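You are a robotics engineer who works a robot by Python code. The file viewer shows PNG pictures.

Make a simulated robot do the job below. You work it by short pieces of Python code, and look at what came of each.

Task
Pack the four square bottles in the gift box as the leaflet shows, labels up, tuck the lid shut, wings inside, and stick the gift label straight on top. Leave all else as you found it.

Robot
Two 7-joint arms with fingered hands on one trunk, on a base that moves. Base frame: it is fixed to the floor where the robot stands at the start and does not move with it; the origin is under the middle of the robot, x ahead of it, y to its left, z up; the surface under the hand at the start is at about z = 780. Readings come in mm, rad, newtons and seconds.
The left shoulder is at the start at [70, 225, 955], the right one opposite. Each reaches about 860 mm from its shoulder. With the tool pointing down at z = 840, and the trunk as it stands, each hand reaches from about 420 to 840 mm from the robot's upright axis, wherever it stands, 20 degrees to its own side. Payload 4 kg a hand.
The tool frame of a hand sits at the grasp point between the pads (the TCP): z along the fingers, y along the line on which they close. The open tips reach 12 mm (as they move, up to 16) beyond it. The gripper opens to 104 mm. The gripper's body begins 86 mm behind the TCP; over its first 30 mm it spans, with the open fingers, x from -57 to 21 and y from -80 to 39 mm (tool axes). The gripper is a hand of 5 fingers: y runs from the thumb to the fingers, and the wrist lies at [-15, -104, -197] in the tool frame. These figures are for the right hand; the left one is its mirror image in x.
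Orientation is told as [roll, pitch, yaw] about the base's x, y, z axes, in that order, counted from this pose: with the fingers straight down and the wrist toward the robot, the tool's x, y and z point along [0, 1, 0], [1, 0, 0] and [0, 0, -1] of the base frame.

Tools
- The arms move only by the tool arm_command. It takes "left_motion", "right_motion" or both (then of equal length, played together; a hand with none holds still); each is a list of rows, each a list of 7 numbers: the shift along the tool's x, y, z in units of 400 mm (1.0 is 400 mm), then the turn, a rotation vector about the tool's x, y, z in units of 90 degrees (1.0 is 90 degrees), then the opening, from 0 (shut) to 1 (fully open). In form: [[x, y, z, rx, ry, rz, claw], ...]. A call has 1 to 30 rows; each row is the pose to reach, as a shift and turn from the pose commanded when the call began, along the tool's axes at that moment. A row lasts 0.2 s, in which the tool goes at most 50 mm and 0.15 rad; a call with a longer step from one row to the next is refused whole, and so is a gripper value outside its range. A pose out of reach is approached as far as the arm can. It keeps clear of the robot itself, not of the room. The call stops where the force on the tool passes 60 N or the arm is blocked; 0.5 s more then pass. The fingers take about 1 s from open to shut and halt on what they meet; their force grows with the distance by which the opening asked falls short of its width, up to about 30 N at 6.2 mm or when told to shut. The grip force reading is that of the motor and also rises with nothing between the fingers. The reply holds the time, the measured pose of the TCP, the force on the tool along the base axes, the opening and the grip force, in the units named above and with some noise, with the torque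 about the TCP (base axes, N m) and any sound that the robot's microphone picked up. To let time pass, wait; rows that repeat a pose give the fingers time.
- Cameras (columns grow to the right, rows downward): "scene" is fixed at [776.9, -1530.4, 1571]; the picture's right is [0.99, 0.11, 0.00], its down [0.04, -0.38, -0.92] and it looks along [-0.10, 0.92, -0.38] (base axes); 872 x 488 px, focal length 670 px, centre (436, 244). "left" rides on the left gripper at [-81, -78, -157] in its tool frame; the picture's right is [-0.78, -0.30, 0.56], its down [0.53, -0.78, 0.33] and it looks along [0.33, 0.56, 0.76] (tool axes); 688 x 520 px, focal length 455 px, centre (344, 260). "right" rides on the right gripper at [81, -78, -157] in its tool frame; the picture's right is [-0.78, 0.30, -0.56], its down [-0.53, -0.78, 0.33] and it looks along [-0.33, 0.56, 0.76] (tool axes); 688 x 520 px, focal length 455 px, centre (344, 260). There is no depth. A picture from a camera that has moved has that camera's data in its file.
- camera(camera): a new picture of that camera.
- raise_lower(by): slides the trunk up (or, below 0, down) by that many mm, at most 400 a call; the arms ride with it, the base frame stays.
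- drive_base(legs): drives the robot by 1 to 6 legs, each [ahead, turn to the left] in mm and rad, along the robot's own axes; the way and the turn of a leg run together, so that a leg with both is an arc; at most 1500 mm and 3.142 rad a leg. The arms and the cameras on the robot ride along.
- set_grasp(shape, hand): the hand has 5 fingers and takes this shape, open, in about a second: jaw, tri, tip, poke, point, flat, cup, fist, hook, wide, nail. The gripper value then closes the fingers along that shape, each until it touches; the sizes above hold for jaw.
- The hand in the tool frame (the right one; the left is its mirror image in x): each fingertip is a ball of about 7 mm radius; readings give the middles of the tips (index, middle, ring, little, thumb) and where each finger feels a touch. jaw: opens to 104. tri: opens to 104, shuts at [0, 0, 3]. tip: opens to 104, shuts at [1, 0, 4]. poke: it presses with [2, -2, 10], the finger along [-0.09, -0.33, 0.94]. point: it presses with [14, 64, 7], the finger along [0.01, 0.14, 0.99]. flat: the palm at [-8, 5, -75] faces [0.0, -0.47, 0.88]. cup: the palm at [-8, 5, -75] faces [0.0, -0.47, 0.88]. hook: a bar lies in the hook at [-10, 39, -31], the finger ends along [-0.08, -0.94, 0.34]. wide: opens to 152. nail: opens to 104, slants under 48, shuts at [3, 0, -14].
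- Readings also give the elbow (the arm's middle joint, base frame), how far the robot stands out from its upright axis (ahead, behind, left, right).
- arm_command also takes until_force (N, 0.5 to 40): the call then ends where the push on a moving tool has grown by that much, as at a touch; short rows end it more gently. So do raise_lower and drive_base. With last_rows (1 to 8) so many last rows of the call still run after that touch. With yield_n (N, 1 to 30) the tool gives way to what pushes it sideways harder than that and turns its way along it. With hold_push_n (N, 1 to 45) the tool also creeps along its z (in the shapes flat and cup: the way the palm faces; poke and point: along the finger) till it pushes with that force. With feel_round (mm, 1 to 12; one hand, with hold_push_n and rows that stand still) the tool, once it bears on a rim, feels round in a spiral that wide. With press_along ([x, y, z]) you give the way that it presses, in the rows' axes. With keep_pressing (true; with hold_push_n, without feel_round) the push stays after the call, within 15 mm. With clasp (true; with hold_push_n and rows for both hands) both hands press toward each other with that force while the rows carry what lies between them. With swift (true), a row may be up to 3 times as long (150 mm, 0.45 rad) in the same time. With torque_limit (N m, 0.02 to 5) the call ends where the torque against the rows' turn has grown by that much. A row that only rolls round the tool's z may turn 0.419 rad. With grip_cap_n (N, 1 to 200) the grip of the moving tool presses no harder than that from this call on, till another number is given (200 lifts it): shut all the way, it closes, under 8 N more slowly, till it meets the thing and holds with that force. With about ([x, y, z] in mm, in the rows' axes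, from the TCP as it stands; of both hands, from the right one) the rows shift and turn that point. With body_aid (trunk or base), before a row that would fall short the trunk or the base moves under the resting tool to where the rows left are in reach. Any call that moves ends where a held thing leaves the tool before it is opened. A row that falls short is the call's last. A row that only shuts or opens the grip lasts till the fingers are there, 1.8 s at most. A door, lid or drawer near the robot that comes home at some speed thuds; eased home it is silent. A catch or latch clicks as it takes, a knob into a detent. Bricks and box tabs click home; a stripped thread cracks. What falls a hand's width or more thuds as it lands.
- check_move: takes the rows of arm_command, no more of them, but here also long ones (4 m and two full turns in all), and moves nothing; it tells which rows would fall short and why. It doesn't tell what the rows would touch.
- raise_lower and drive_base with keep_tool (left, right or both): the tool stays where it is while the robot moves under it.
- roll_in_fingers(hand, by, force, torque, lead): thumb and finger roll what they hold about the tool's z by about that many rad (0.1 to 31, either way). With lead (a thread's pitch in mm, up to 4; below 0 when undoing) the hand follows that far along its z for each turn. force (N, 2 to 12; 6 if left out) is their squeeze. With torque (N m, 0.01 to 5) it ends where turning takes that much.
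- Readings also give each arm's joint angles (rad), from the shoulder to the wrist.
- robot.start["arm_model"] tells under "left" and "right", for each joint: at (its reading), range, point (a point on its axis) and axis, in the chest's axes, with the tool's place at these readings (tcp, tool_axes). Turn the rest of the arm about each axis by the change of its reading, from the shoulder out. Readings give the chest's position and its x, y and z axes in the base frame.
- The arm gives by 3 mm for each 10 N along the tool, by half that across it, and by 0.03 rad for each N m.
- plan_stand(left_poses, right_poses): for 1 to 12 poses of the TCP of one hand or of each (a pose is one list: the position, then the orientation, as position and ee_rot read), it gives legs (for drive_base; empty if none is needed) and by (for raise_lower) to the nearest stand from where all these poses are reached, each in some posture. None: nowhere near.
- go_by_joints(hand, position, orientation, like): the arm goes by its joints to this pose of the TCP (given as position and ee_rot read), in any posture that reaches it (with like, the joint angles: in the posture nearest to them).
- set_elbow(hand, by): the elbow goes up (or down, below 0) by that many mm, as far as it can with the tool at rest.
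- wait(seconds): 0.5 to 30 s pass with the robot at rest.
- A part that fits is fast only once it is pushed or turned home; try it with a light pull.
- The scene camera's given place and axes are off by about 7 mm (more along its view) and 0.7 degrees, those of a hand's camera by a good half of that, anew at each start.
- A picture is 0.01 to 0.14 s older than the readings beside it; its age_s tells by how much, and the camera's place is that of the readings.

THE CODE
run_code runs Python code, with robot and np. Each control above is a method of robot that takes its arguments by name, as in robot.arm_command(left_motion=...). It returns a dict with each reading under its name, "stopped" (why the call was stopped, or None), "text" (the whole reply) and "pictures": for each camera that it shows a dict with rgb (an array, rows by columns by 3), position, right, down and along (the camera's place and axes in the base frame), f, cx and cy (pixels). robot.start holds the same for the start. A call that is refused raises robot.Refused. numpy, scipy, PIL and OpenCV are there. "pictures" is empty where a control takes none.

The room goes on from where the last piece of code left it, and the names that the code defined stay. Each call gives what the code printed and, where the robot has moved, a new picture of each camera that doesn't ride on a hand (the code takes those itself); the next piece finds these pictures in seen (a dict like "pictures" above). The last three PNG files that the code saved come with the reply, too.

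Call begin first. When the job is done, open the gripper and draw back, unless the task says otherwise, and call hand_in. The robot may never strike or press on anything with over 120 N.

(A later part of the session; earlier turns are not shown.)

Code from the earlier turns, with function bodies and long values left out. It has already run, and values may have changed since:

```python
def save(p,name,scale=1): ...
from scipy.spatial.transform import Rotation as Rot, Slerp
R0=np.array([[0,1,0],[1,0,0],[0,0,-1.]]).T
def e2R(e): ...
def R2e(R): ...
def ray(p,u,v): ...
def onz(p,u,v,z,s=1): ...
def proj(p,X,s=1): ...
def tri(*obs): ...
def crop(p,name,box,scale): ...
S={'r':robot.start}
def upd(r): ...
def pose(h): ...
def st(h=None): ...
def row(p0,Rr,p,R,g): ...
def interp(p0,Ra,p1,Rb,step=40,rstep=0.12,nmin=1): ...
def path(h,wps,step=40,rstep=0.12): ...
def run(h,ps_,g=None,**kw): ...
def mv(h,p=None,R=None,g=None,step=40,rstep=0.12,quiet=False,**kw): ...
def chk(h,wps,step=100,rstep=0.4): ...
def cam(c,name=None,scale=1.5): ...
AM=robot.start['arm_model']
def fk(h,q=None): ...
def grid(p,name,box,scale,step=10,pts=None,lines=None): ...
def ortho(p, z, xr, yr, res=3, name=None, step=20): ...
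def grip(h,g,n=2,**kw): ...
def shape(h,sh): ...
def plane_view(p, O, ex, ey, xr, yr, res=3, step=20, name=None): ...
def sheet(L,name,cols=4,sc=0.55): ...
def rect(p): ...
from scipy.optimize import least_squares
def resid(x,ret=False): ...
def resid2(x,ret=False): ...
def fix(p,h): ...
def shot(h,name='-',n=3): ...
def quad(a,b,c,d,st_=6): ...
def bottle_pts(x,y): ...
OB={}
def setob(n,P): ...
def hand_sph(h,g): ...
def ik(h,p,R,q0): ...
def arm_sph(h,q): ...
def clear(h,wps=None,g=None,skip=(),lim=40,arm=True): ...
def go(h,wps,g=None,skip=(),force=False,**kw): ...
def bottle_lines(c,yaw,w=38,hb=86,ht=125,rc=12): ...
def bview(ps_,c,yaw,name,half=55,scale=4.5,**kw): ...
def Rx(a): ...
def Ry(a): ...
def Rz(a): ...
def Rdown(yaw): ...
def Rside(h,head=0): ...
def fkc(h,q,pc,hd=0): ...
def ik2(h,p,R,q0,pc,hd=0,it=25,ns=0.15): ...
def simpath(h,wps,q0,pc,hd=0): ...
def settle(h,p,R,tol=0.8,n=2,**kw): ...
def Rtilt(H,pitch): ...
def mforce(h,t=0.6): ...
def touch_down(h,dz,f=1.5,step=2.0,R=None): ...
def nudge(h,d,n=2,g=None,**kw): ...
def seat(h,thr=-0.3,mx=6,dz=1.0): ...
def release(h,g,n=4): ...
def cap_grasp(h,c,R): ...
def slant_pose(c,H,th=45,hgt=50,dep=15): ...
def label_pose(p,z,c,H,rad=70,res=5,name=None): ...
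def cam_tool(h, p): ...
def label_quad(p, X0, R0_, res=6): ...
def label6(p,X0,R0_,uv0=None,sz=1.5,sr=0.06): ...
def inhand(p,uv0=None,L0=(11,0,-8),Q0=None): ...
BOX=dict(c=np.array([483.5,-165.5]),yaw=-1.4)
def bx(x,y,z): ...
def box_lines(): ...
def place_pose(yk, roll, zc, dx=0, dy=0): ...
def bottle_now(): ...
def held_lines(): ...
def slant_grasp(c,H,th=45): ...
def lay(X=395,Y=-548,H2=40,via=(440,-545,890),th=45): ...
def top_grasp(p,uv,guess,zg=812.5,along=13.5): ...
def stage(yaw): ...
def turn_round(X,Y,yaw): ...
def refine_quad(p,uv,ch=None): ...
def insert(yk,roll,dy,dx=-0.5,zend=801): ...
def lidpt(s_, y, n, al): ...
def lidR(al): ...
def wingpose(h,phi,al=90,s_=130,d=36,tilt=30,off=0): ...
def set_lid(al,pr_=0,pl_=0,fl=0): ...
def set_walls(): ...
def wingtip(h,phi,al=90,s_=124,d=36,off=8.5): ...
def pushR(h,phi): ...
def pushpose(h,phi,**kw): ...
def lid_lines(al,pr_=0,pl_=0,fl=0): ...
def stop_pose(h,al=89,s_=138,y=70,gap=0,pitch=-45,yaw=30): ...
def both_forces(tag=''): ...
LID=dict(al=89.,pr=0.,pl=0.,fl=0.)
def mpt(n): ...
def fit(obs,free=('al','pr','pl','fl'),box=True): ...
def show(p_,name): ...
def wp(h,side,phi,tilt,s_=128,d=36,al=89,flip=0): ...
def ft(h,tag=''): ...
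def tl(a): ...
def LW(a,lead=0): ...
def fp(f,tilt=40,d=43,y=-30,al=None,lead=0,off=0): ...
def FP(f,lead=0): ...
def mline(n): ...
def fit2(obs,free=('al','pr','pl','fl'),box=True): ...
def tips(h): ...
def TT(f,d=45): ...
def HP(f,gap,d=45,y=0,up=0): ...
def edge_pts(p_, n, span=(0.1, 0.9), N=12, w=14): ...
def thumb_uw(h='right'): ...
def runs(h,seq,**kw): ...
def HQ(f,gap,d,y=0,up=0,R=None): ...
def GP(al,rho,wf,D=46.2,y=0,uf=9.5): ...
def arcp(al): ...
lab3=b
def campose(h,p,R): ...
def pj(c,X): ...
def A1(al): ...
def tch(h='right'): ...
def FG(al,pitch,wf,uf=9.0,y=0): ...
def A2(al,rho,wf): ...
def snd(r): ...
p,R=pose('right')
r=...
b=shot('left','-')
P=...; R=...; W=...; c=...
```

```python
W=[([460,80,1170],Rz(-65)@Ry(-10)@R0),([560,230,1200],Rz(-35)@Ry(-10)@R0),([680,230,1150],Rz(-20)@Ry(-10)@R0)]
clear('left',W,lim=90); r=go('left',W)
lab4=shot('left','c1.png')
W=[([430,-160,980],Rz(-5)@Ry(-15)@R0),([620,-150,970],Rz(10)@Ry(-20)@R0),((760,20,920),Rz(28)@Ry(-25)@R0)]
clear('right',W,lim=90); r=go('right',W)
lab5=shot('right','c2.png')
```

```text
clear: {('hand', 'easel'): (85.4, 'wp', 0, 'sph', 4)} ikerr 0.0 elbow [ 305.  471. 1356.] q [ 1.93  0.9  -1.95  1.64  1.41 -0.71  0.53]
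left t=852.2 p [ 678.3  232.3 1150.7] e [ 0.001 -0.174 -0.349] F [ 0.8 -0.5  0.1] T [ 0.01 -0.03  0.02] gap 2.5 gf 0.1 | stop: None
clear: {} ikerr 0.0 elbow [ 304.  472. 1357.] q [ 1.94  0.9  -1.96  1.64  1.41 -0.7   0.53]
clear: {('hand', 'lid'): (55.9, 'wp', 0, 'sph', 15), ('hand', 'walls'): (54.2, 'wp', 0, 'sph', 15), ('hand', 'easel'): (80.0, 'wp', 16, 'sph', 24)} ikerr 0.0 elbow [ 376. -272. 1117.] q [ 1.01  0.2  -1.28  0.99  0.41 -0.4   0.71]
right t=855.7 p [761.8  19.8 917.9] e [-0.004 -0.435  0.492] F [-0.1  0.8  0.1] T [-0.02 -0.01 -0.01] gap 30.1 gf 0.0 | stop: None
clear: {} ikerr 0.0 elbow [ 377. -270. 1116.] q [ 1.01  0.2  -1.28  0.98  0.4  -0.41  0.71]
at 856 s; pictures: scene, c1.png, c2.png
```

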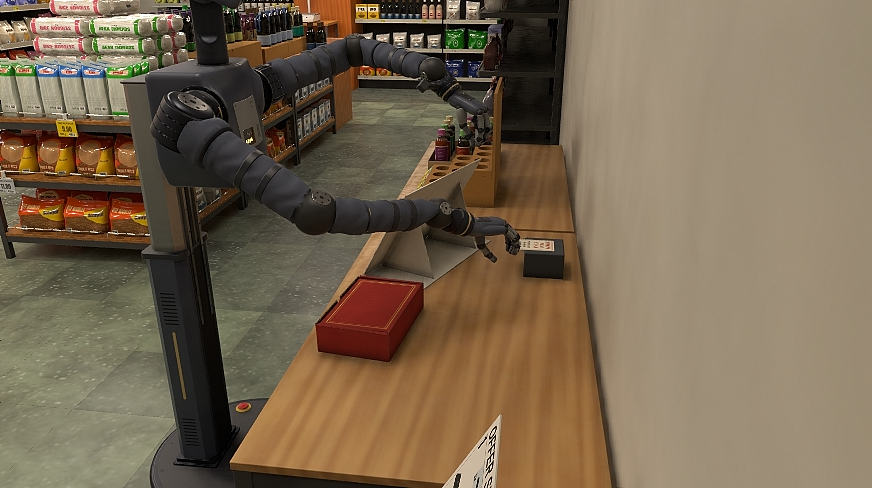

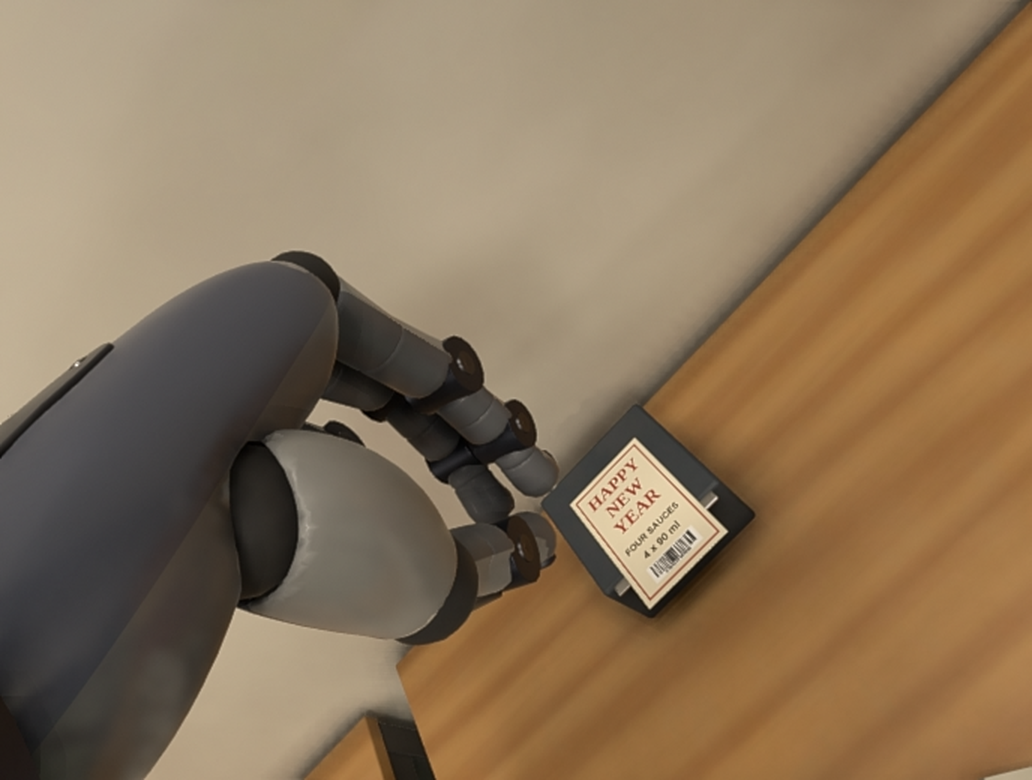

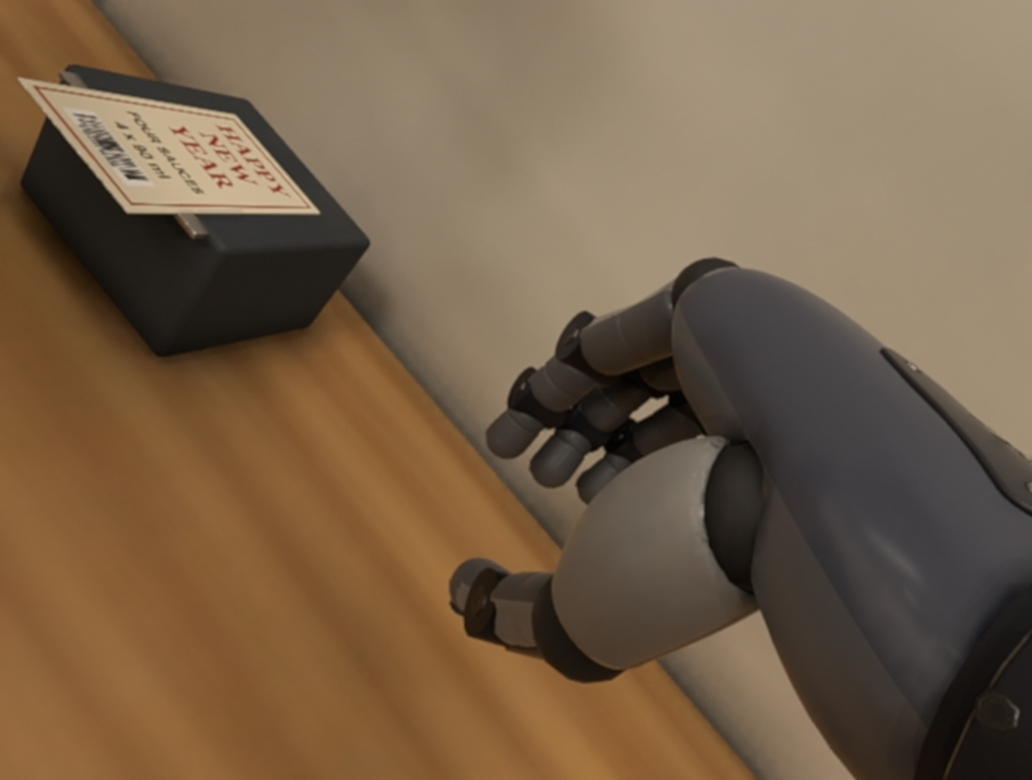

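```python
c3={'TL':(604,185),'TR':(674,151),'BR':(690,241),'BL':(612,274)}
c4={'TL':(570,503),'TR':(635,437),'BR':(728,532),'BL':(650,609)}
c5={'TL':(232,114),'TR':(320,213),'BR':(127,213),'BL':(18,78)}
LAB={}
for k in c4:
    LAB[k]=tri((lab3,*c3[k],1.5),(lab4,*c4[k],1.5),(lab5,*c5[k],1.5)); print(k,LAB[k])
for n,u4,u5 in [('top back right',(638,404),(369,241)),('top front right',(727,492),(215,252)),('foot front right',(755,514),(160,356)),('top front left',(608,595),(68,66)),('foot front left',(652,618),(21,185)),('top back left',(541,505),(247,100)),('bar right',(716,497),(200,237))]:
    print(n,tri((lab4,*u4,1.5),(lab5,*u5,1.5)))
crop(lab5,'c1.png',(0,30,260,250),4); crop(lab4,'c2.png',(350,260,510,420),6)
```

```text
TL (array([906.873, 278.082, 856.079]), [1.4, 1.9, 2.3])
TR (array([904.051, 201.776, 856.031]), [0.8, 1.3, 0.7])
BR (array([790.445, 205.412, 854.832]), [0.7, 0.5, 0.2])
BL (array([793.341, 282.169, 854.785]), [1.6, 1.2, 0.5])
top back right (array([925.893, 179.707, 855.323]), [0.9, 0.9])
top front right (array([815.307, 183.777, 852.943]), [2.2, 2.2])
foot front right (array([823.666, 183.089, 783.246]), [0.6, 0.6])
top front left (array([826.026, 299.219, 852.674]), [0.0, 0.0])
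foot front left (array([827.32 , 300.028, 781.319]), [0.3, 0.3])
top back left (array([933.409, 297.75 , 852.394]), [0.3, 0.3])
bar right (array([817.118, 192.653, 852.683]), [0.3, 0.3])
at 856 s; pictures: c1.png, c2.png
```

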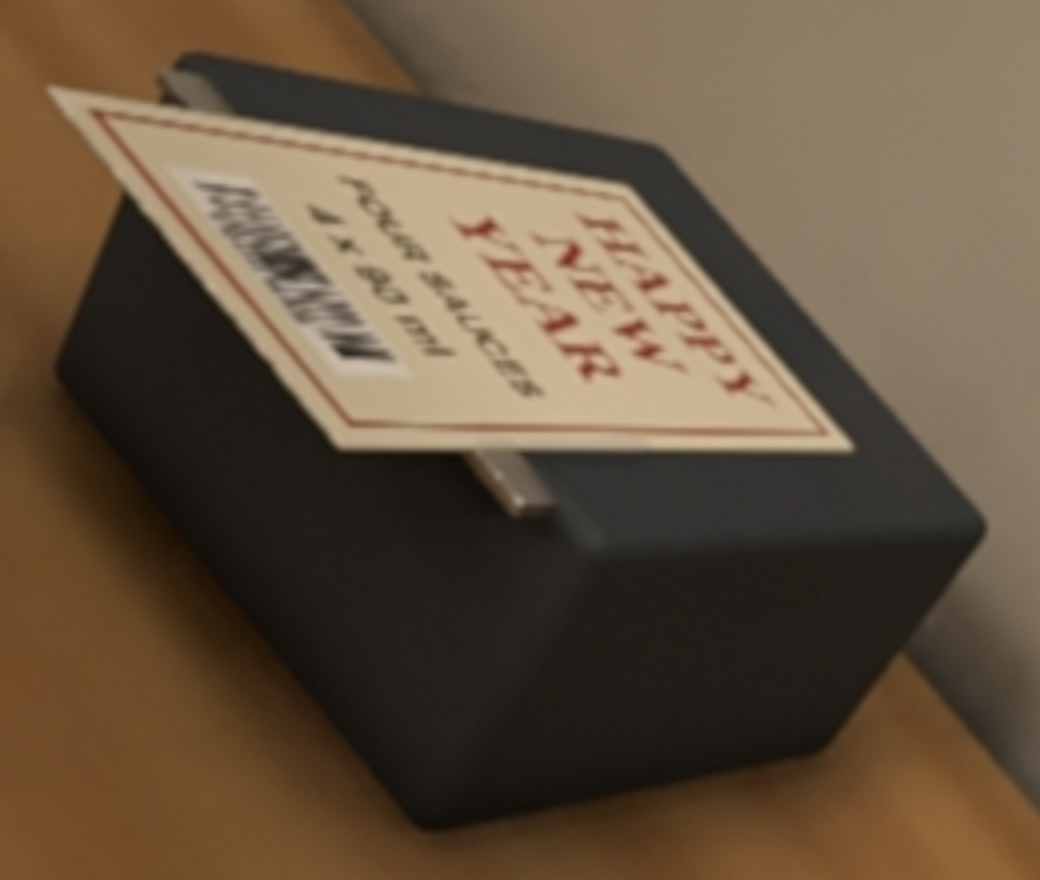

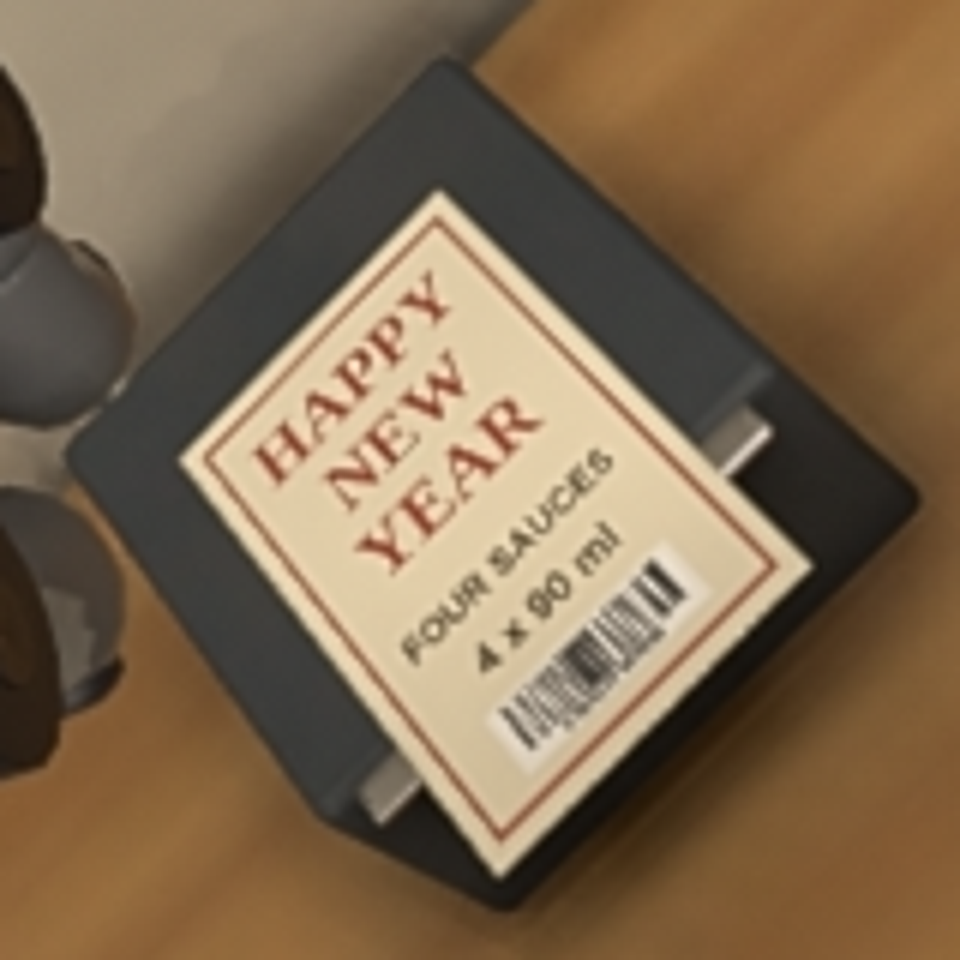

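```python
Lc={k:v[0] for k,v in LAB.items()}
LN0=(Lc['BL']+Lc['BR'])/2; ax=(Lc['TL']+Lc['TR'])/2-LN0; LYAW=np.degrees(np.arctan2(ax[1],ax[0])); print(LN0,LYAW,np.linalg.norm(ax))
def boxpts(o,R,lo,hi,s=6):
    P=[]
    for a_ in range(3):
        b_,c_=[i for i in range(3) if i!=a_]
        for v in (lo[a_],hi[a_]):
            def pt(x,y):
                q=np.zeros(3);q[a_]=v;q[b_]=x;q[c_]=y;return o+R@q
            P.append(quad(pt(lo[b_],lo[c_]),pt(hi[b_],lo[c_]),pt(hi[b_],hi[c_]),pt(lo[b_],hi[c_]),s))
    return np.vstack(P)
setob('disp',np.vstack([boxpts(LN0,Rz(LYAW),(30,-61,-75),(141,61,-0.5),4),boxpts(LN0,Rz(LYAW),(25,-50,-3),(32,50,-0.5),3)]))
def Rflip(psi,tau=0): return Rz(psi)@Ry(-90+tau)@R0@Rz(180)
def sph_clear(h,p,R,g,q=None,pts=None,skip=()):
    Hs=hand_sph(h,g);A=np.c_[p+Hs[:,:3]@R.T,Hs[:,3]];out={}
    if pts is not None:
        L=[]
        for a,b,r_ in ((pts[1],pts[3],55),(pts[3],pts[5],48)): L+=[[*(a+(b-a)*t),r_] for t in np.linspace(0,1,12)]
        A=np.vstack([A,L])
    for n,T in OB.items():
        if n in skip or n.startswith('wing'): continue
        d=T.query(A[:,:3])[0]-A[:,3]
        if d.min()<70: out[n]=(int(d.min()),int(d.argmin()))
    return out
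```

```text
[791.893 243.79  854.808] -1.9472166469282297 113.64097648819839
at 856 s; pictures: none, as the robot has not moved
```

```python
rng=np.random.default_rng(0); rg=np.array(AM['right']['range'])
def scan(h,p,R,pc,hd=0,n=14,g=20,skip=()):
    res=[]
    for i in range(n):
        q,e,m=ik2(h,np.array(p,float),R,rng.uniform(np.array(AM[h]['range'])[:,0],np.array(AM[h]['range'])[:,1]),np.array(pc,float),hd,70)
        if e<1.5 and not any(np.abs(q-o[0]).max()<0.25 for o in res):
            pts=fkc(h,q,np.array(pc,float),hd)[0]; res.append((q,m,pts[3].round(),sph_clear(h,np.array(p,float),R,g,q,pts,skip)))
    res.sort(key=lambda o:-o[1])
    for q,m,el,c in res[:5]: print('   ',q.round(2),'m %.2f'%m,el,c)
    return res
PK=LN0+Rz(LYAW)@np.array([11,-16,0])
for psi,pc in [(40,(180,0,1200)),(40,(220,0,1250)),(30,(220,0,1250))]:
    print('pick',psi,pc); scan('right',PK,Rflip(LYAW+psi),pc)
for psi,pc in [(40,(0,0,1285)),(40,(0,0,1400))]:
    Rl=Rz(BOX['yaw'])@Ry(20); far=bx(-3.5+57,0,849.5); o=far-Rl@np.array([114,0,0])
    print('place',psi,pc,(o+Rl@np.array([11,-16,0])).round()); scan('right',o+Rl@np.array([11,-16,0]),Rl@Rflip(psi),pc,g=0)
```

```text
pick 40 (180, 0, 1200)
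    [ 1.03 -0.13 -1.6   1.07  0.29 -0.69 -2.1 ] m 0.28 [ 529. -164. 1034.] {'table': (28, 2), 'disp': (3, 0)}
    [ 1.12 -0.14 -1.74  1.07 -2.81  0.66  1.19] m 0.05 [ 541. -161. 1056.] {'table': (28, 2), 'disp': (3, 0)}
pick 40 (220, 0, 1250)
    [ 0.89 -0.12 -1.59  1.09  0.1  -0.69 -2.03] m 0.28 [ 542. -165. 1045.] {'table': (28, 2), 'disp': (3, 0)}
pick 30 (220, 0, 1250)
    [ 0.86 -0.21 -1.58  1.02 -0.01 -0.85 -1.86] m 0.19 [ 531. -138. 1042.] {'easel': (53, 45), 'table': (28, 6), 'disp': (4, 0)}
    [ 0.41 -0.37 -0.82  1.03  2.74  0.74  0.6 ] m 0.03 [424. -91. 979.] {'easel': (25, 44), 'table': (28, 6), 'disp': (4, 0)}
place 40 (0, 0, 1285) [ 423. -158.  885.]
    [ 0.88  1.12 -1.75  2.17  0.27 -0.58 -1.95] m 0.34 [ 194. -513. 1179.] {'lid': (8, 2), 'walls': (11, 6)}
    [-0.05  0.89 -0.61  2.17 -2.52  0.84  0.4 ] m 0.34 [  75. -475. 1068.] {'lid': (8, 2), 'walls': (11, 6)}
    [-0.28  0.45 -0.18  2.17 -2.49  1.15 -0.08] m 0.34 [   5. -366.  993.] {'lid': (8, 2), 'walls': (11, 6)}
    [-0.29 -0.09  0.16  2.17  0.51 -1.47  2.57] m 0.31 [  -5. -197.  964.] {'lid': (8, 2), 'walls': (11, 6)}
    [ 0.2   1.04 -0.94  2.17 -2.61  0.72  0.66] m 0.26 [ 118. -501. 1110.] {'lid': (8, 2), 'walls': (11, 6)}
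place 40 (0, 0, 1400) [ 423. -158.  885.]
    [ 0.74  0.93 -1.82  1.81 -0.12 -0.41 -1.64] m 0.70 [ 210. -477. 1238.] {'lid': (8, 2), 'walls': (11, 6)}
    [-0.3   0.36 -0.22  1.82 -2.46  0.87 -0.33] m 0.40 [  -2. -336. 1097.] {'lid': (8, 2), 'walls': (11, 6)}
    [-0.16  0.65 -0.56  1.82 -2.5   0.65  0.06] m 0.37 [  44. -417. 1132.] {'lid': (8, 2), 'walls': (11, 6)}
    [-0.31 -0.07  0.15  1.82  0.58 -1.14  2.38] m 0.33 [ -12. -204. 1080.] {'lid': (8, 2), 'walls': (11, 6)}
    [ 0.99  0.85 -2.17  1.82  2.76  0.46  1.94] m 0.10 [ 256. -463. 1266.] {'lid': (8, 2), 'walls': (11, 6)}
at 856 s; pictures: none, as the robot has not moved
```

```python
W=[((720,-60,960),Rz(28)@Ry(-25)@R0),((640,-170,1010),Rz(28)@Ry(-25)@R0)]
r=go('right',W)
shape('right','tri'); grip('right',30/104,2,grip_cap_n=10); st('right'); print(S['r']['right_fingertips'])
qA=np.array(S['r']['right_joint angles']); pc=np.array(S['r']['chest position'])
PB,RB=np.array([620,-130,1000.]),Rflip(LYAW+35)
q0=qA.copy(); q0[4:]=[0.2,-0.6,-2.0]
qB,e=ik('right',PB,RB,q0); print(qA.round(2),qB.round(2),e)
WR=[fk('right',qA+(qB-qA)*t)[1:] for t in np.linspace(0,1,9)[1:]]
print([w[0].round() for w in WR])
print(chk('right',WR)); clear('right',WR,lim=100)
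```

```text
right t=858.3 p [ 639.  -168.9 1014.5] e [ 0.004 -0.433  0.486] F [-0.2 -0.4  0.5] T [ 0.   -0.03  0.01] gap 30.1 gf 0.1 | stop: None
clear: {} ikerr 0.0 elbow [ 269. -484. 1172.] q [ 0.96  0.96 -1.21  1.85  0.58 -0.55  0.72]
right t=861.1 p [ 638.9 -169.1 1014.6] e [ 0.004 -0.434  0.486] F [ 0.2 -0.4  0.4] T [-0.04 -0.01 -0.06] gap 32.4 gf 0.0 | stop: None
[[8.1, 21.6, 4.1], [-8.9, 22.1, 3.5], [-24.8, -7.6, -56.2], [-36.8, -7.4, -61.8], [-0.3, -23.6, 3.0]]
[ 0.96  0.96 -1.21  1.85  0.58 -0.55  0.72] [ 1.01  0.93 -1.47  1.95  0.46 -0.61 -2.27] 0.04243214156486575
[array([ 636., -176., 1001.]), array([ 636., -182.,  994.]), array([ 638., -185.,  993.]), array([ 640., -184.,  994.]), array([ 640., -176.,  997.]), array([ 638., -164., 1001.]), array([ 631., -148., 1002.]), array([ 620., -130., 1000.])]
every row is in reach
right fingertips at the last pose, as now bent (base frame): [[628.0, -135.0, 974.0], [619.0, -120.0, 974.0], [560.0, -140.0, 1003.0], [549.0, -134.0, 1004.0], [623.0, -128.0, 1019.0]]
clear: {} ikerr 0.0 elbow [ 343. -445. 1298.] q [ 1.68  0.77 -2.33  1.95 -0.04 -0.5  -1.34]
at 861 s; pictures: scene
```

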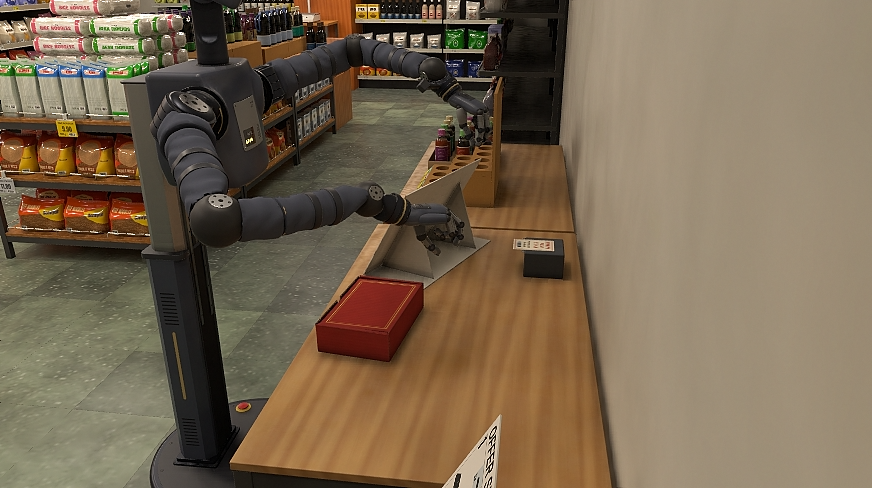

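```python
r=go('right',WR,rstep=0.14)
a=shot('right','c1.png')
print(S['r']['robot x, y, heading'],S['r']['stands out'],S['r']['right_elbow'],S['r']['left_elbow'])
```

```text
right t=867.0 p [ 620.1 -130.3  995.9] e [ 1.236  1.569 -1.335] F [-0.4  0.1 -0.2] T [0.01 0.01 0.03] gap 31.4 gf 0.0 | stop: None
clear: {} ikerr 0.0 elbow [ 340. -448. 1287.] q [ 1.63  0.79 -2.28  1.94 -0.   -0.51 -1.41]
[27.4, -2.0, -0.0] [700.0, 270.0, 548.0, 528.0] [337.2, -450.4, 1288.1] [304.4, 469.8, 1357.2]
at 867 s; pictures: scene, c1.png
```

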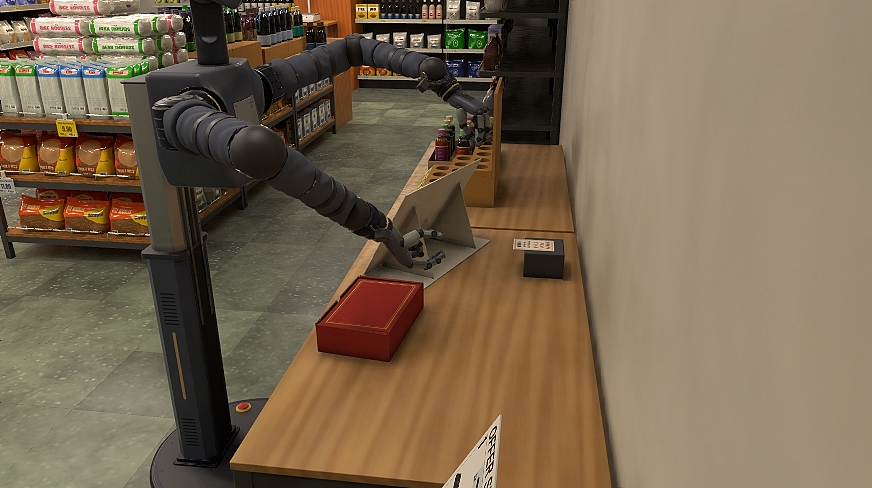

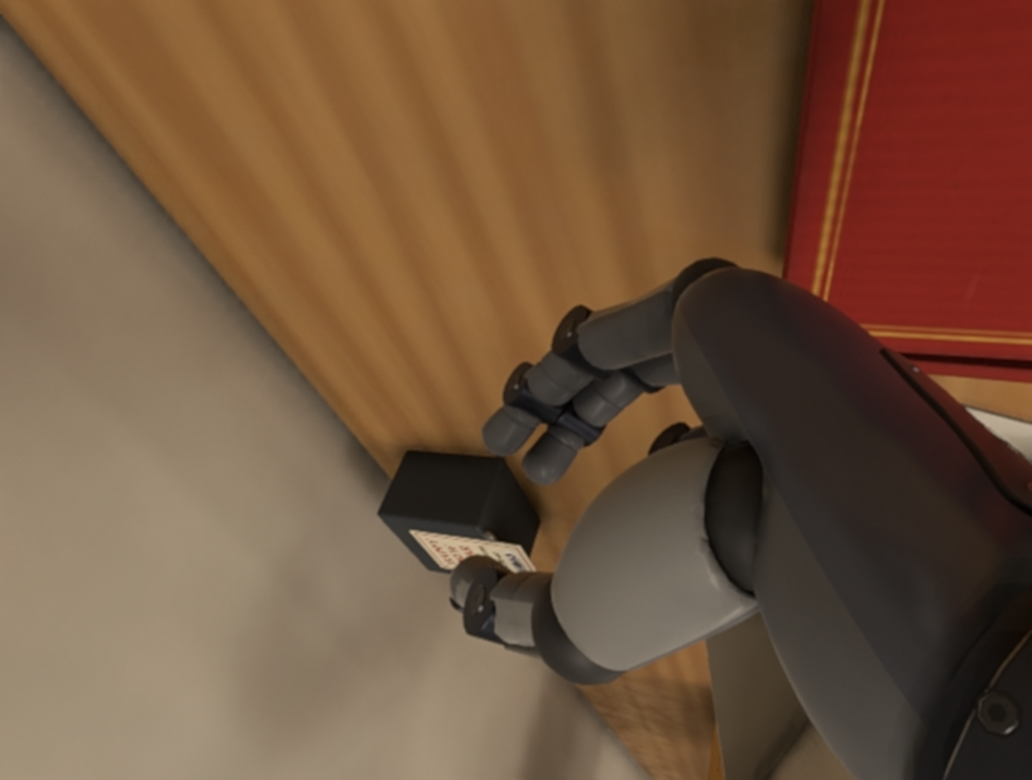

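```python
r=upd(robot.drive_base(legs=[[165,0]])); print(r['stopped'],r['robot x, y, heading'])
r=upd(robot.raise_lower(by=-40)); print(r['stopped'],r['chest position']); st('right'); st('left')
def LP(X,Y,Z=0): return LN0+Rz(LYAW)@np.array([X,Y,Z],float)
RP=Rflip(LYAW+35)
W=[((745,20,900),RP),(LP(-35,-75,3),RP),(LP(-20,-38,0),RP),(LP(9,-16,0),RP)]
print(chk('right',W)); clear('right',W,lim=90)
lab6=shot('left','c1.png')
```

```text
None [190.2, -5.1, -0.002]
None [191.6, -0.1, 1246.4]
right t=870.0 p [ 787.  -129.7  956.2] e [ 1.395  1.569 -1.172] F [ 0.   1.1 -1. ] T [0.02 0.02 0.  ] gap 31.4 gf 0.1 | stop: None
left t=870.0 p [ 846.3  229.8 1109.6] e [ 0.002 -0.174 -0.349] F [ 0.2 -0.1 -0.3] T [-0.03  0.02  0.03] gap 2.5 gf 0.1 | stop: None
every row is in reach
right fingertips at the last pose, as now bent (base frame): [[808.0, 223.0, 832.0], [798.0, 237.0, 832.0], [739.0, 218.0, 861.0], [728.0, 224.0, 862.0], [803.0, 229.0, 877.0]]
clear: {('hand', 'table'): (23.1, 'wp', 14, 'sph', 2), ('hand', 'lid'): (82.1, 'wp', 6, 'sph', 22), ('hand', 'walls'): (77.0, 'wp', 5, 'sph', 20), ('hand', 'wingL'): (83.3, 'wp', 6, 'sph', 22), ('arm', 'easel'): (46.5, 'wp', 13, 'sph', 20), ('hand', 'easel'): (56.9, 'wp', 11, 'sph', 23), ('arm', 'walls'): (88.5, 'wp', 8, 'sph', 23), ('hand', 'disp'): (6.0, 'wp', 15, 'sph', 0)} ikerr 0.0 elbow [ 549. -120. 1122.] q [ 1.2  -0.27 -2.11  0.96  0.29 -0.64 -1.49]
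at 870 s; pictures: scene, c1.png
```

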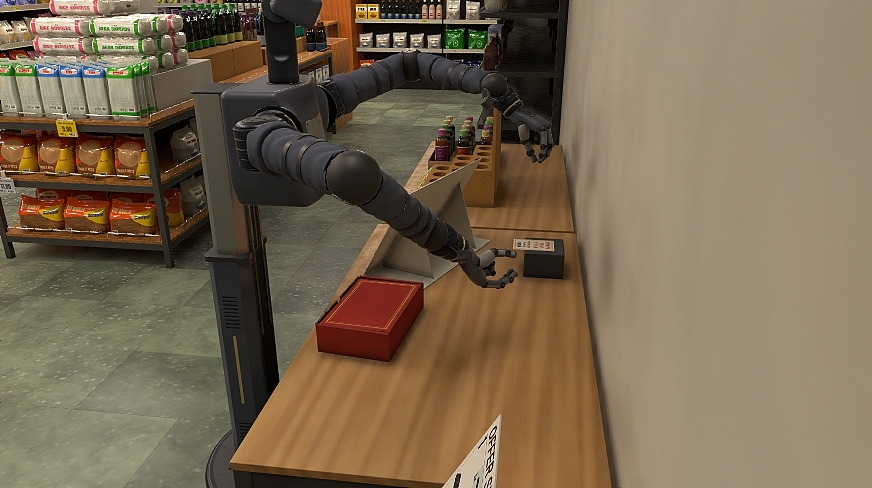

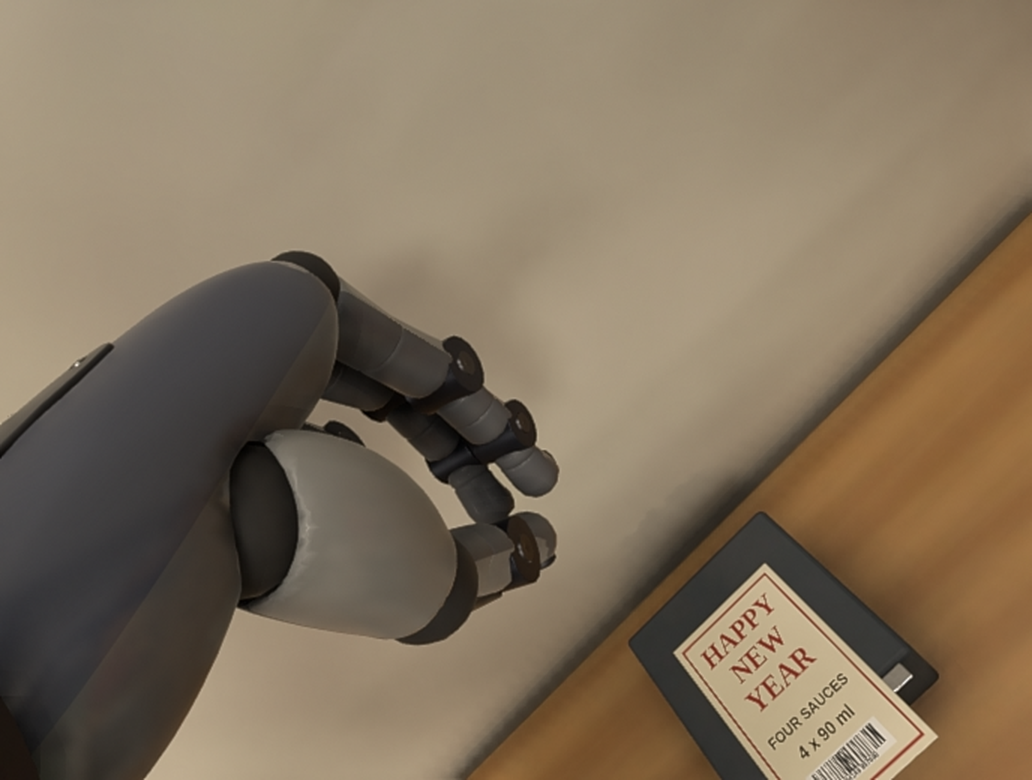

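```python
KP=[LP(0,38),LP(0,-38),LP(114,38),LP(114,-38),LP(-30,-60,0),LP(20,0,60)]
for P,R in [((830,330,1030),Rz(-65)@R0),((830,340,1040),Rz(-70)@Ry(-10)@R0),((820,320,1020),Rz(-70)@Ry(5)@R0)]:
    c=campose('left',np.array(P,float),R);print(P,c['position'].round(),[tuple(map(int,pj(c,X))) for X in KP])
    print(chk('left',[(P,R)]).split('\n')[0]);clear('left',[(P,R)],lim=100)
```

```text
(830, 330, 1030) [ 724.  366. 1187.] [(799, 478), (790, 331), (584, 488), (590, 363), (851, 281), (712, 363)]
every row is in reach
clear: {('hand', 'wall'): (90.1, 'wp', 4, 'sph', 11)} ikerr 0.0 elbow [ 491.  463. 1247.] q [ 1.58  0.86 -1.66  1.03  2.19 -1.17 -1.11]
(830, 340, 1040) [ 718.  410. 1181.] [(829, 518), (811, 381), (616, 543), (620, 424), (866, 331), (733, 400)]
every row is in reach
clear: {('hand', 'wall'): (94.4, 'wp', 3, 'sph', 11)} ikerr 0.0 elbow [ 487.  466. 1231.] q [ 1.5   0.88 -1.54  0.92  2.34 -1.26 -1.33]
(820, 320, 1020) [ 722.  352. 1183.] [(748, 464), (726, 318), (538, 492), (533, 365), (781, 264), (653, 361)]
every row is in reach
clear: {('hand', 'wall'): (93.2, 'wp', 3, 'sph', 11)} ikerr 0.0 elbow [ 499.  455. 1251.] q [ 1.6   0.83 -1.7   1.06  2.14 -1.2  -1.12]
at 870 s; pictures: scene
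```

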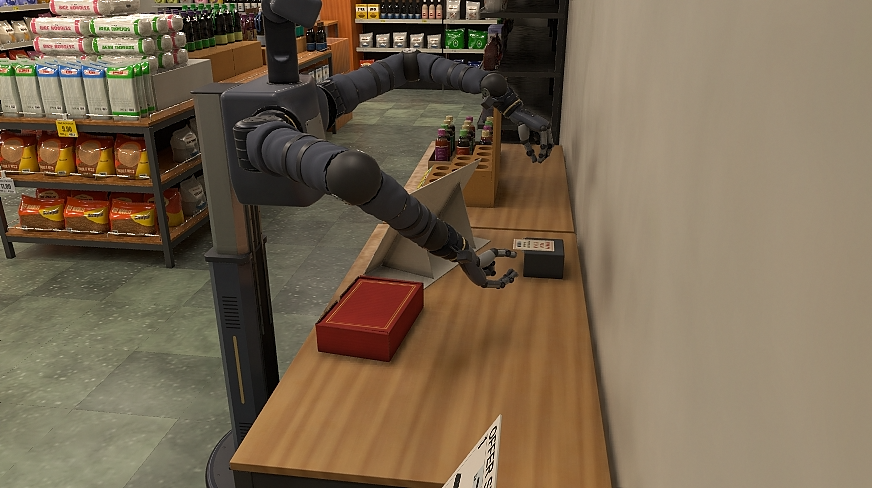

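```python
r=go('left',[((835,330,1030),Rz(-65)@Ry(-3)@R0)])
r=go('right',W[:2],step=25,until_force=10)
def lab_lines(o=None,R=None):
    o=LN0 if o is None else o; R=Rz(LYAW) if R is None else R
    c_=[o+R@np.array(v,float) for v in ((0,38.2,0),(0,-38.2,0),(113.8,-38.2,0),(113.8,38.2,0))]
    return [(c_[i],c_[(i+1)%4]) for i in range(4)]
def tipw(h='right'):
    p,R=pose(h); return p+tips(h)@R.T
a=shot('right','-'); b=shot('left','-')
grid(a,'c1.png',(0,0,688,520),1.5,0,lines=lab_lines(),pts=list(tipw()[[0,1,4]]));grid(b,'c2.png',(0,0,688,520),1.5,0,lines=lab_lines(),pts=list(tipw()[[0,1,4]]));
```

```text
left t=872.1 p [ 836.5  330.4 1032.1] e [ 0.005 -0.053 -1.137] F [ 0.2 -0.5 -0.5] T [ 0.02 -0.03 -0.02] gap 2.5 gf 0.0 | stop: None
clear: {} ikerr 0.0 elbow [ 491.  463. 1246.] q [ 1.56  0.87 -1.64  1.01  2.23 -1.15 -1.16]
right t=885.4 p [751.  171.6 859.2] e [ 0.982  1.57  -1.577] F [0.4 0.1 0.4] T [-0.01  0.01 -0.01] gap 31.4 gf 0.1 | stop: None
clear: {('hand', 'table'): (27.6, 'wp', 0, 'sph', 2)} ikerr 0.0 elbow [ 563. -196. 1114.] q [ 1.18 -0.03 -2.03  1.37  0.11 -0.85 -1.45]
at 885 s; pictures: scene, c1.png, c2.png
```

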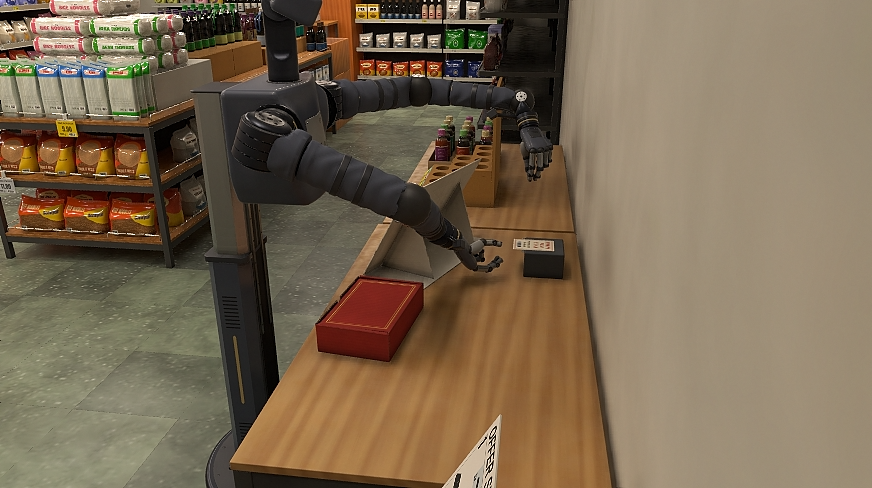

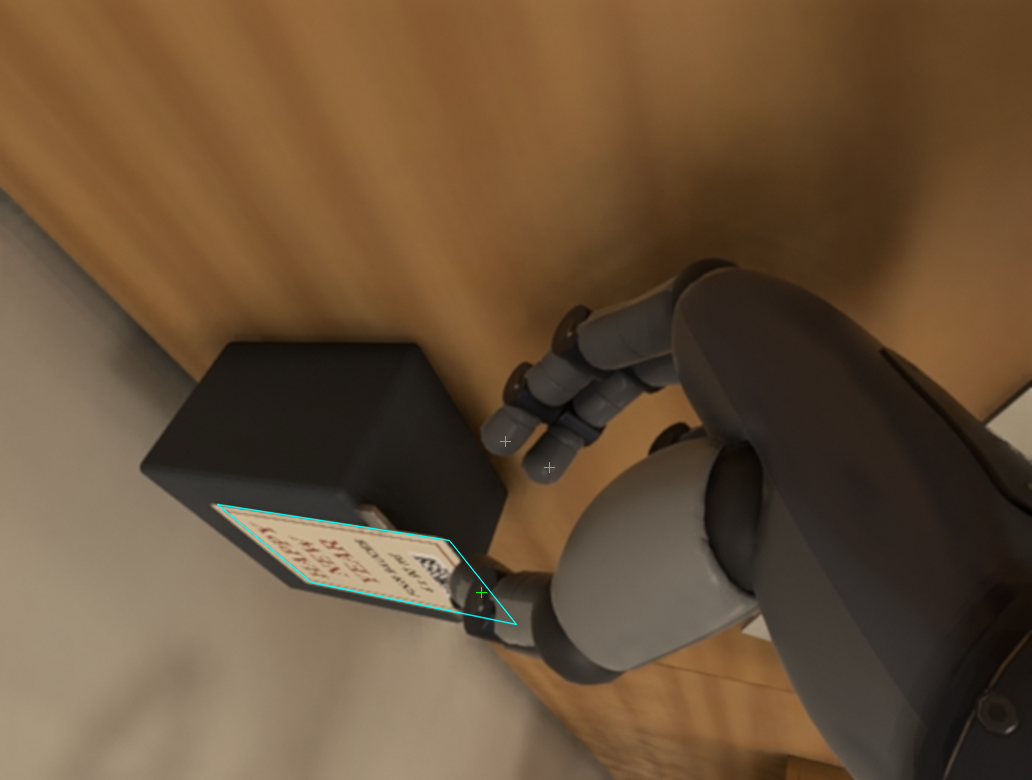

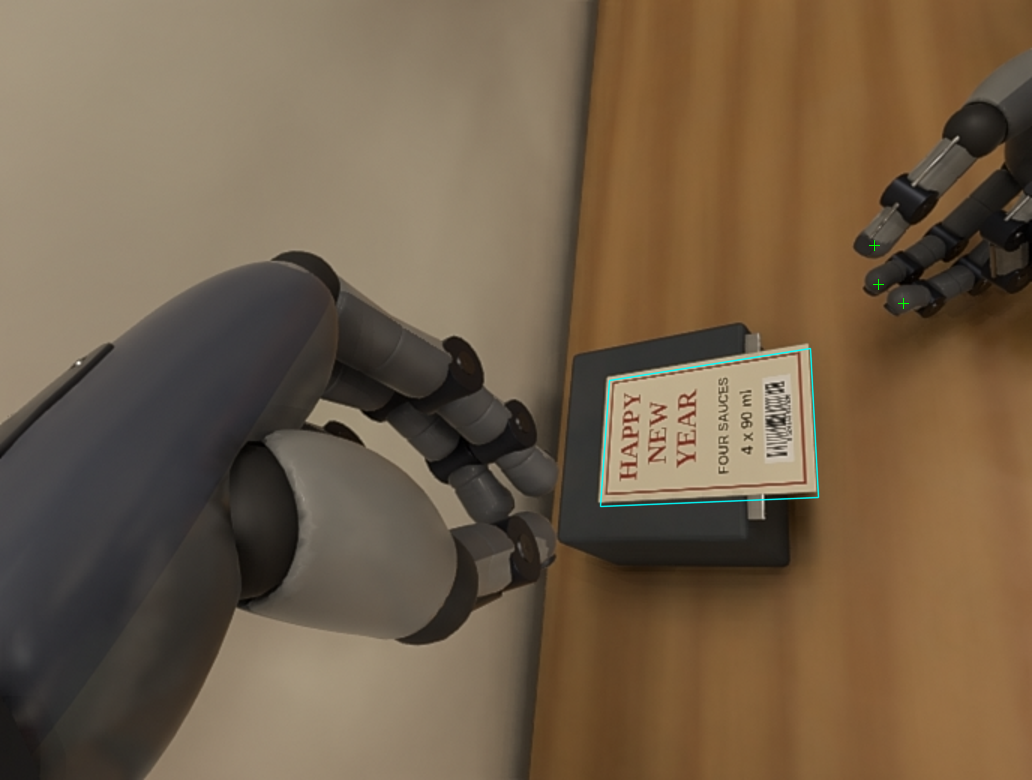

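```python
LCOR={'BL':(0,38.2,0),'BR':(0,-38.2,0),'TR':(113.8,-38.2,0),'TL':(113.8,38.2,0)}
def fitlab(obs,o,R,flat=True):
    def ap(x): return o+x[:3],(Rot.from_rotvec([0,0,x[3]]) if flat else Rot.from_rotvec(x[3:6])).as_matrix()@R
    def f(x):
        o_,R_=ap(x); return np.ravel([proj(p_,o_+R_@np.array(LCOR[n] if isinstance(n,str) else n,float))-np.array([u,v])/1.5 for p_,n,u,v in obs])
    so=least_squares(f,np.zeros(4 if flat else 6)); o_,R_=ap(so.x)
    print('label o',o_.round(1),'ypr',Rot.from_matrix(R_).as_euler('ZYX',degrees=True).round(1),'res',np.linalg.norm(so.fun.reshape(-1,2),axis=1).round(1)); return o_,R_
o_,R_=fitlab([(a,'TR',211,503),(a,'BR',449,540),(a,'TL',309,585),(b,'TR',606,376),(b,'BR',808,345),(b,'BL',818,493),(b,'TL',599,502)],LN0,Rz(LYAW))
LN0=o_;LYAW=np.degrees(np.arctan2(R_[1,0],R_[0,0]))
RP=Rflip(LYAW+35)
grip('right',22/104,2); st('right')
r=go('right',[(LP(-20,-38,0),RP),(LP(-3,-22,0),RP),(LP(8,-14,0),RP)],step=6,until_force=4)
print(((tipw()-LN0)@Rz(LYAW)).round(1)); tch()
a=shot('right','-'); b=shot('left','-')
grid(a,'c1.png',(100,200,500,500),2.5,0,lines=lab_lines(),pts=list(tipw()[[0,1,4]]));grid(b,'c2.png',(360,160,660,400),3.3,0,lines=lab_lines(),pts=list(tipw()[[0,1,4]]));
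```

```text
label o [791.8 242.2 856.1] ypr [-2.  0.  0.] res [1.6 2.2 1.6 1.9 1.3 0.7 0.3]
right t=886.2 p [751.  171.5 859.3] e [ 1.013  1.569 -1.548] F [-0.5  0.   0.6] T [ 0.02 -0.02  0.  ] gap 20.6 gf 0.1 | stop: None
right t=889.7 p [801.7 226.8 854.5] e [ 1.399  1.567 -1.169] F [-0.5  0.7  0.1] T [0.03 0.   0.01] gap 20.7 gf 0.1 | stop: None
clear: {('hand', 'table'): (28.2, 'wp', 0, 'sph', 6), ('hand', 'disp'): (4.6, 'wp', 0, 'sph', 0)} ikerr 0.0 elbow [ 521. -140. 1062.] q [ 0.95 -0.2  -1.66  0.95  0.12 -0.69 -1.9 ]
[[ 18.5 -20.5 -19.3]
 [  8.3  -5.5 -19.8]
 [-49.9 -26.8   6. ]
 [-61.3 -20.2   5.7]
 [ 13.1 -13.1  17.5]]
touch None
at 890 s; pictures: scene, c1.png, c2.png
```

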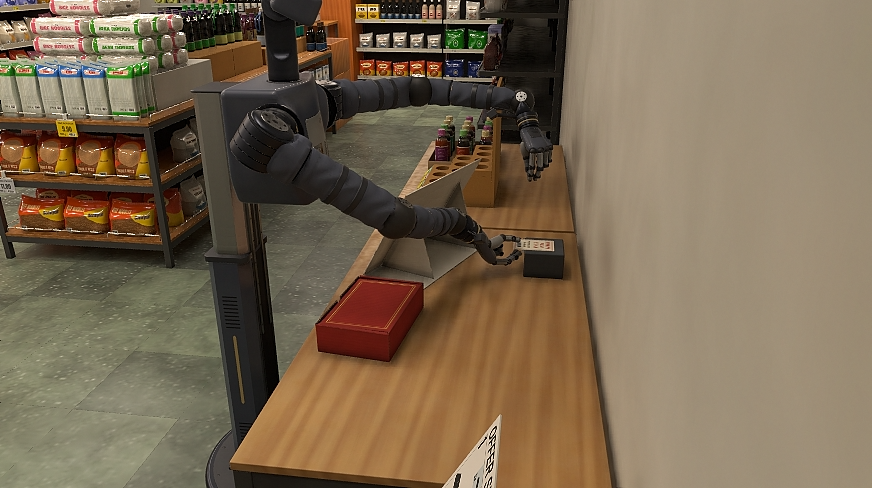

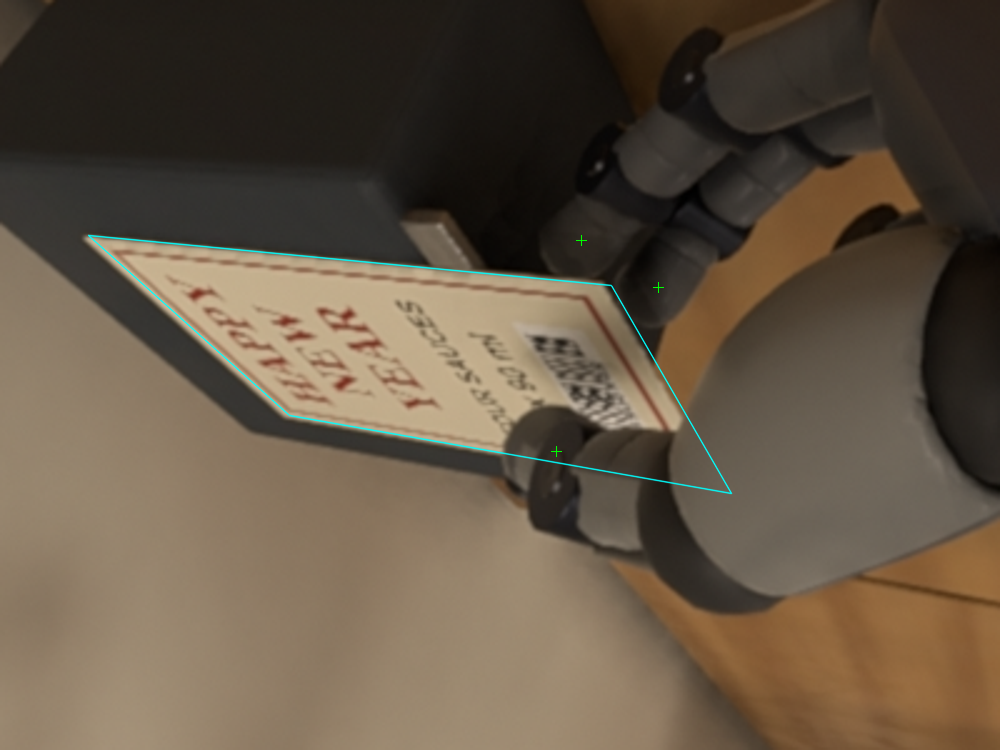

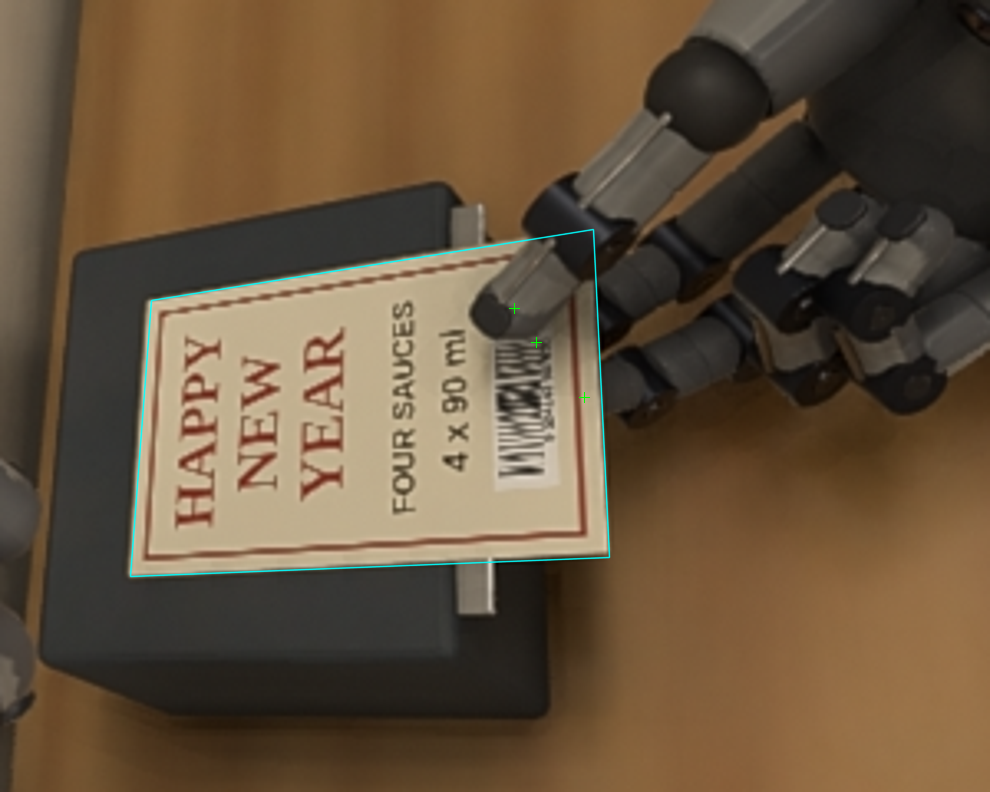

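```python
for i in range(3):
    p,R=pose('right'); e=LP(8,-14,-0.4)-p
    if np.linalg.norm(e)<1.0: break
    mv('right',LP(8,-14,-0.4),RP,step=3)
print(((tipw()-LN0)@Rz(LYAW)).round(1))
r=grip('right',0,3,grip_cap_n=7); st('right'); tch(); print(((tipw()-LN0)@Rz(LYAW)).round(1))
a=shot('right','-'); b=shot('left','-')
grid(a,'c1.png',(100,200,500,500),2.5,0,lines=lab_lines());grid(b,'c2.png',(360,160,660,400),3.3,0,lines=lab_lines());
```

```text
right t=890.3 p [797.7 227.3 855.2] e [-2.045  1.563  1.672] F [-0.9 -0.2  0. ] T [-0.01  0.04  0.  ] gap 20.7 gf 0.0 | stop: None
right t=890.8 p [801.2 228.2 854.8] e [ 1.196  1.569 -1.372] F [-0.1  0.1  0.1] T [-0.02  0.01 -0.03] gap 20.7 gf 0.1 | stop: None
right t=891.3 p [798.5 227.6 857.8] e [ 1.006  1.569 -1.552] F [-0.2  0.8 -0.2] T [ 0.02 -0.02 -0.02] gap 20.7 gf 0.0 | stop: None
[[ 15.3 -19.7 -16. ]
 [  4.9  -4.9 -16.5]
 [-53.  -26.8   9.3]
 [-64.5 -20.2   9.1]
 [  9.9 -12.4  20.8]]
right t=893.0 p [798.6 227.8 857.8] e [ 1.033  1.569 -1.526] F [-0.8  0.  -0.3] T [ 0.01 -0.01  0.  ] gap 0.0 gf 6.8 | stop: None
touch [[9.2, -0.4, 3.5], [-9.6, -0.3, 3.0], None, None, [-0.4, -0.9, 2.4]]
[[ 15.4 -18.9  -2.3]
 [  5.7  -4.2  -3.3]
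 [-56.2 -29.3   9.1]
 [-68.5 -23.9   8.8]
 [  9.2 -11.9   8.5]]
at 893 s; pictures: scene, c1.png, c2.png
```

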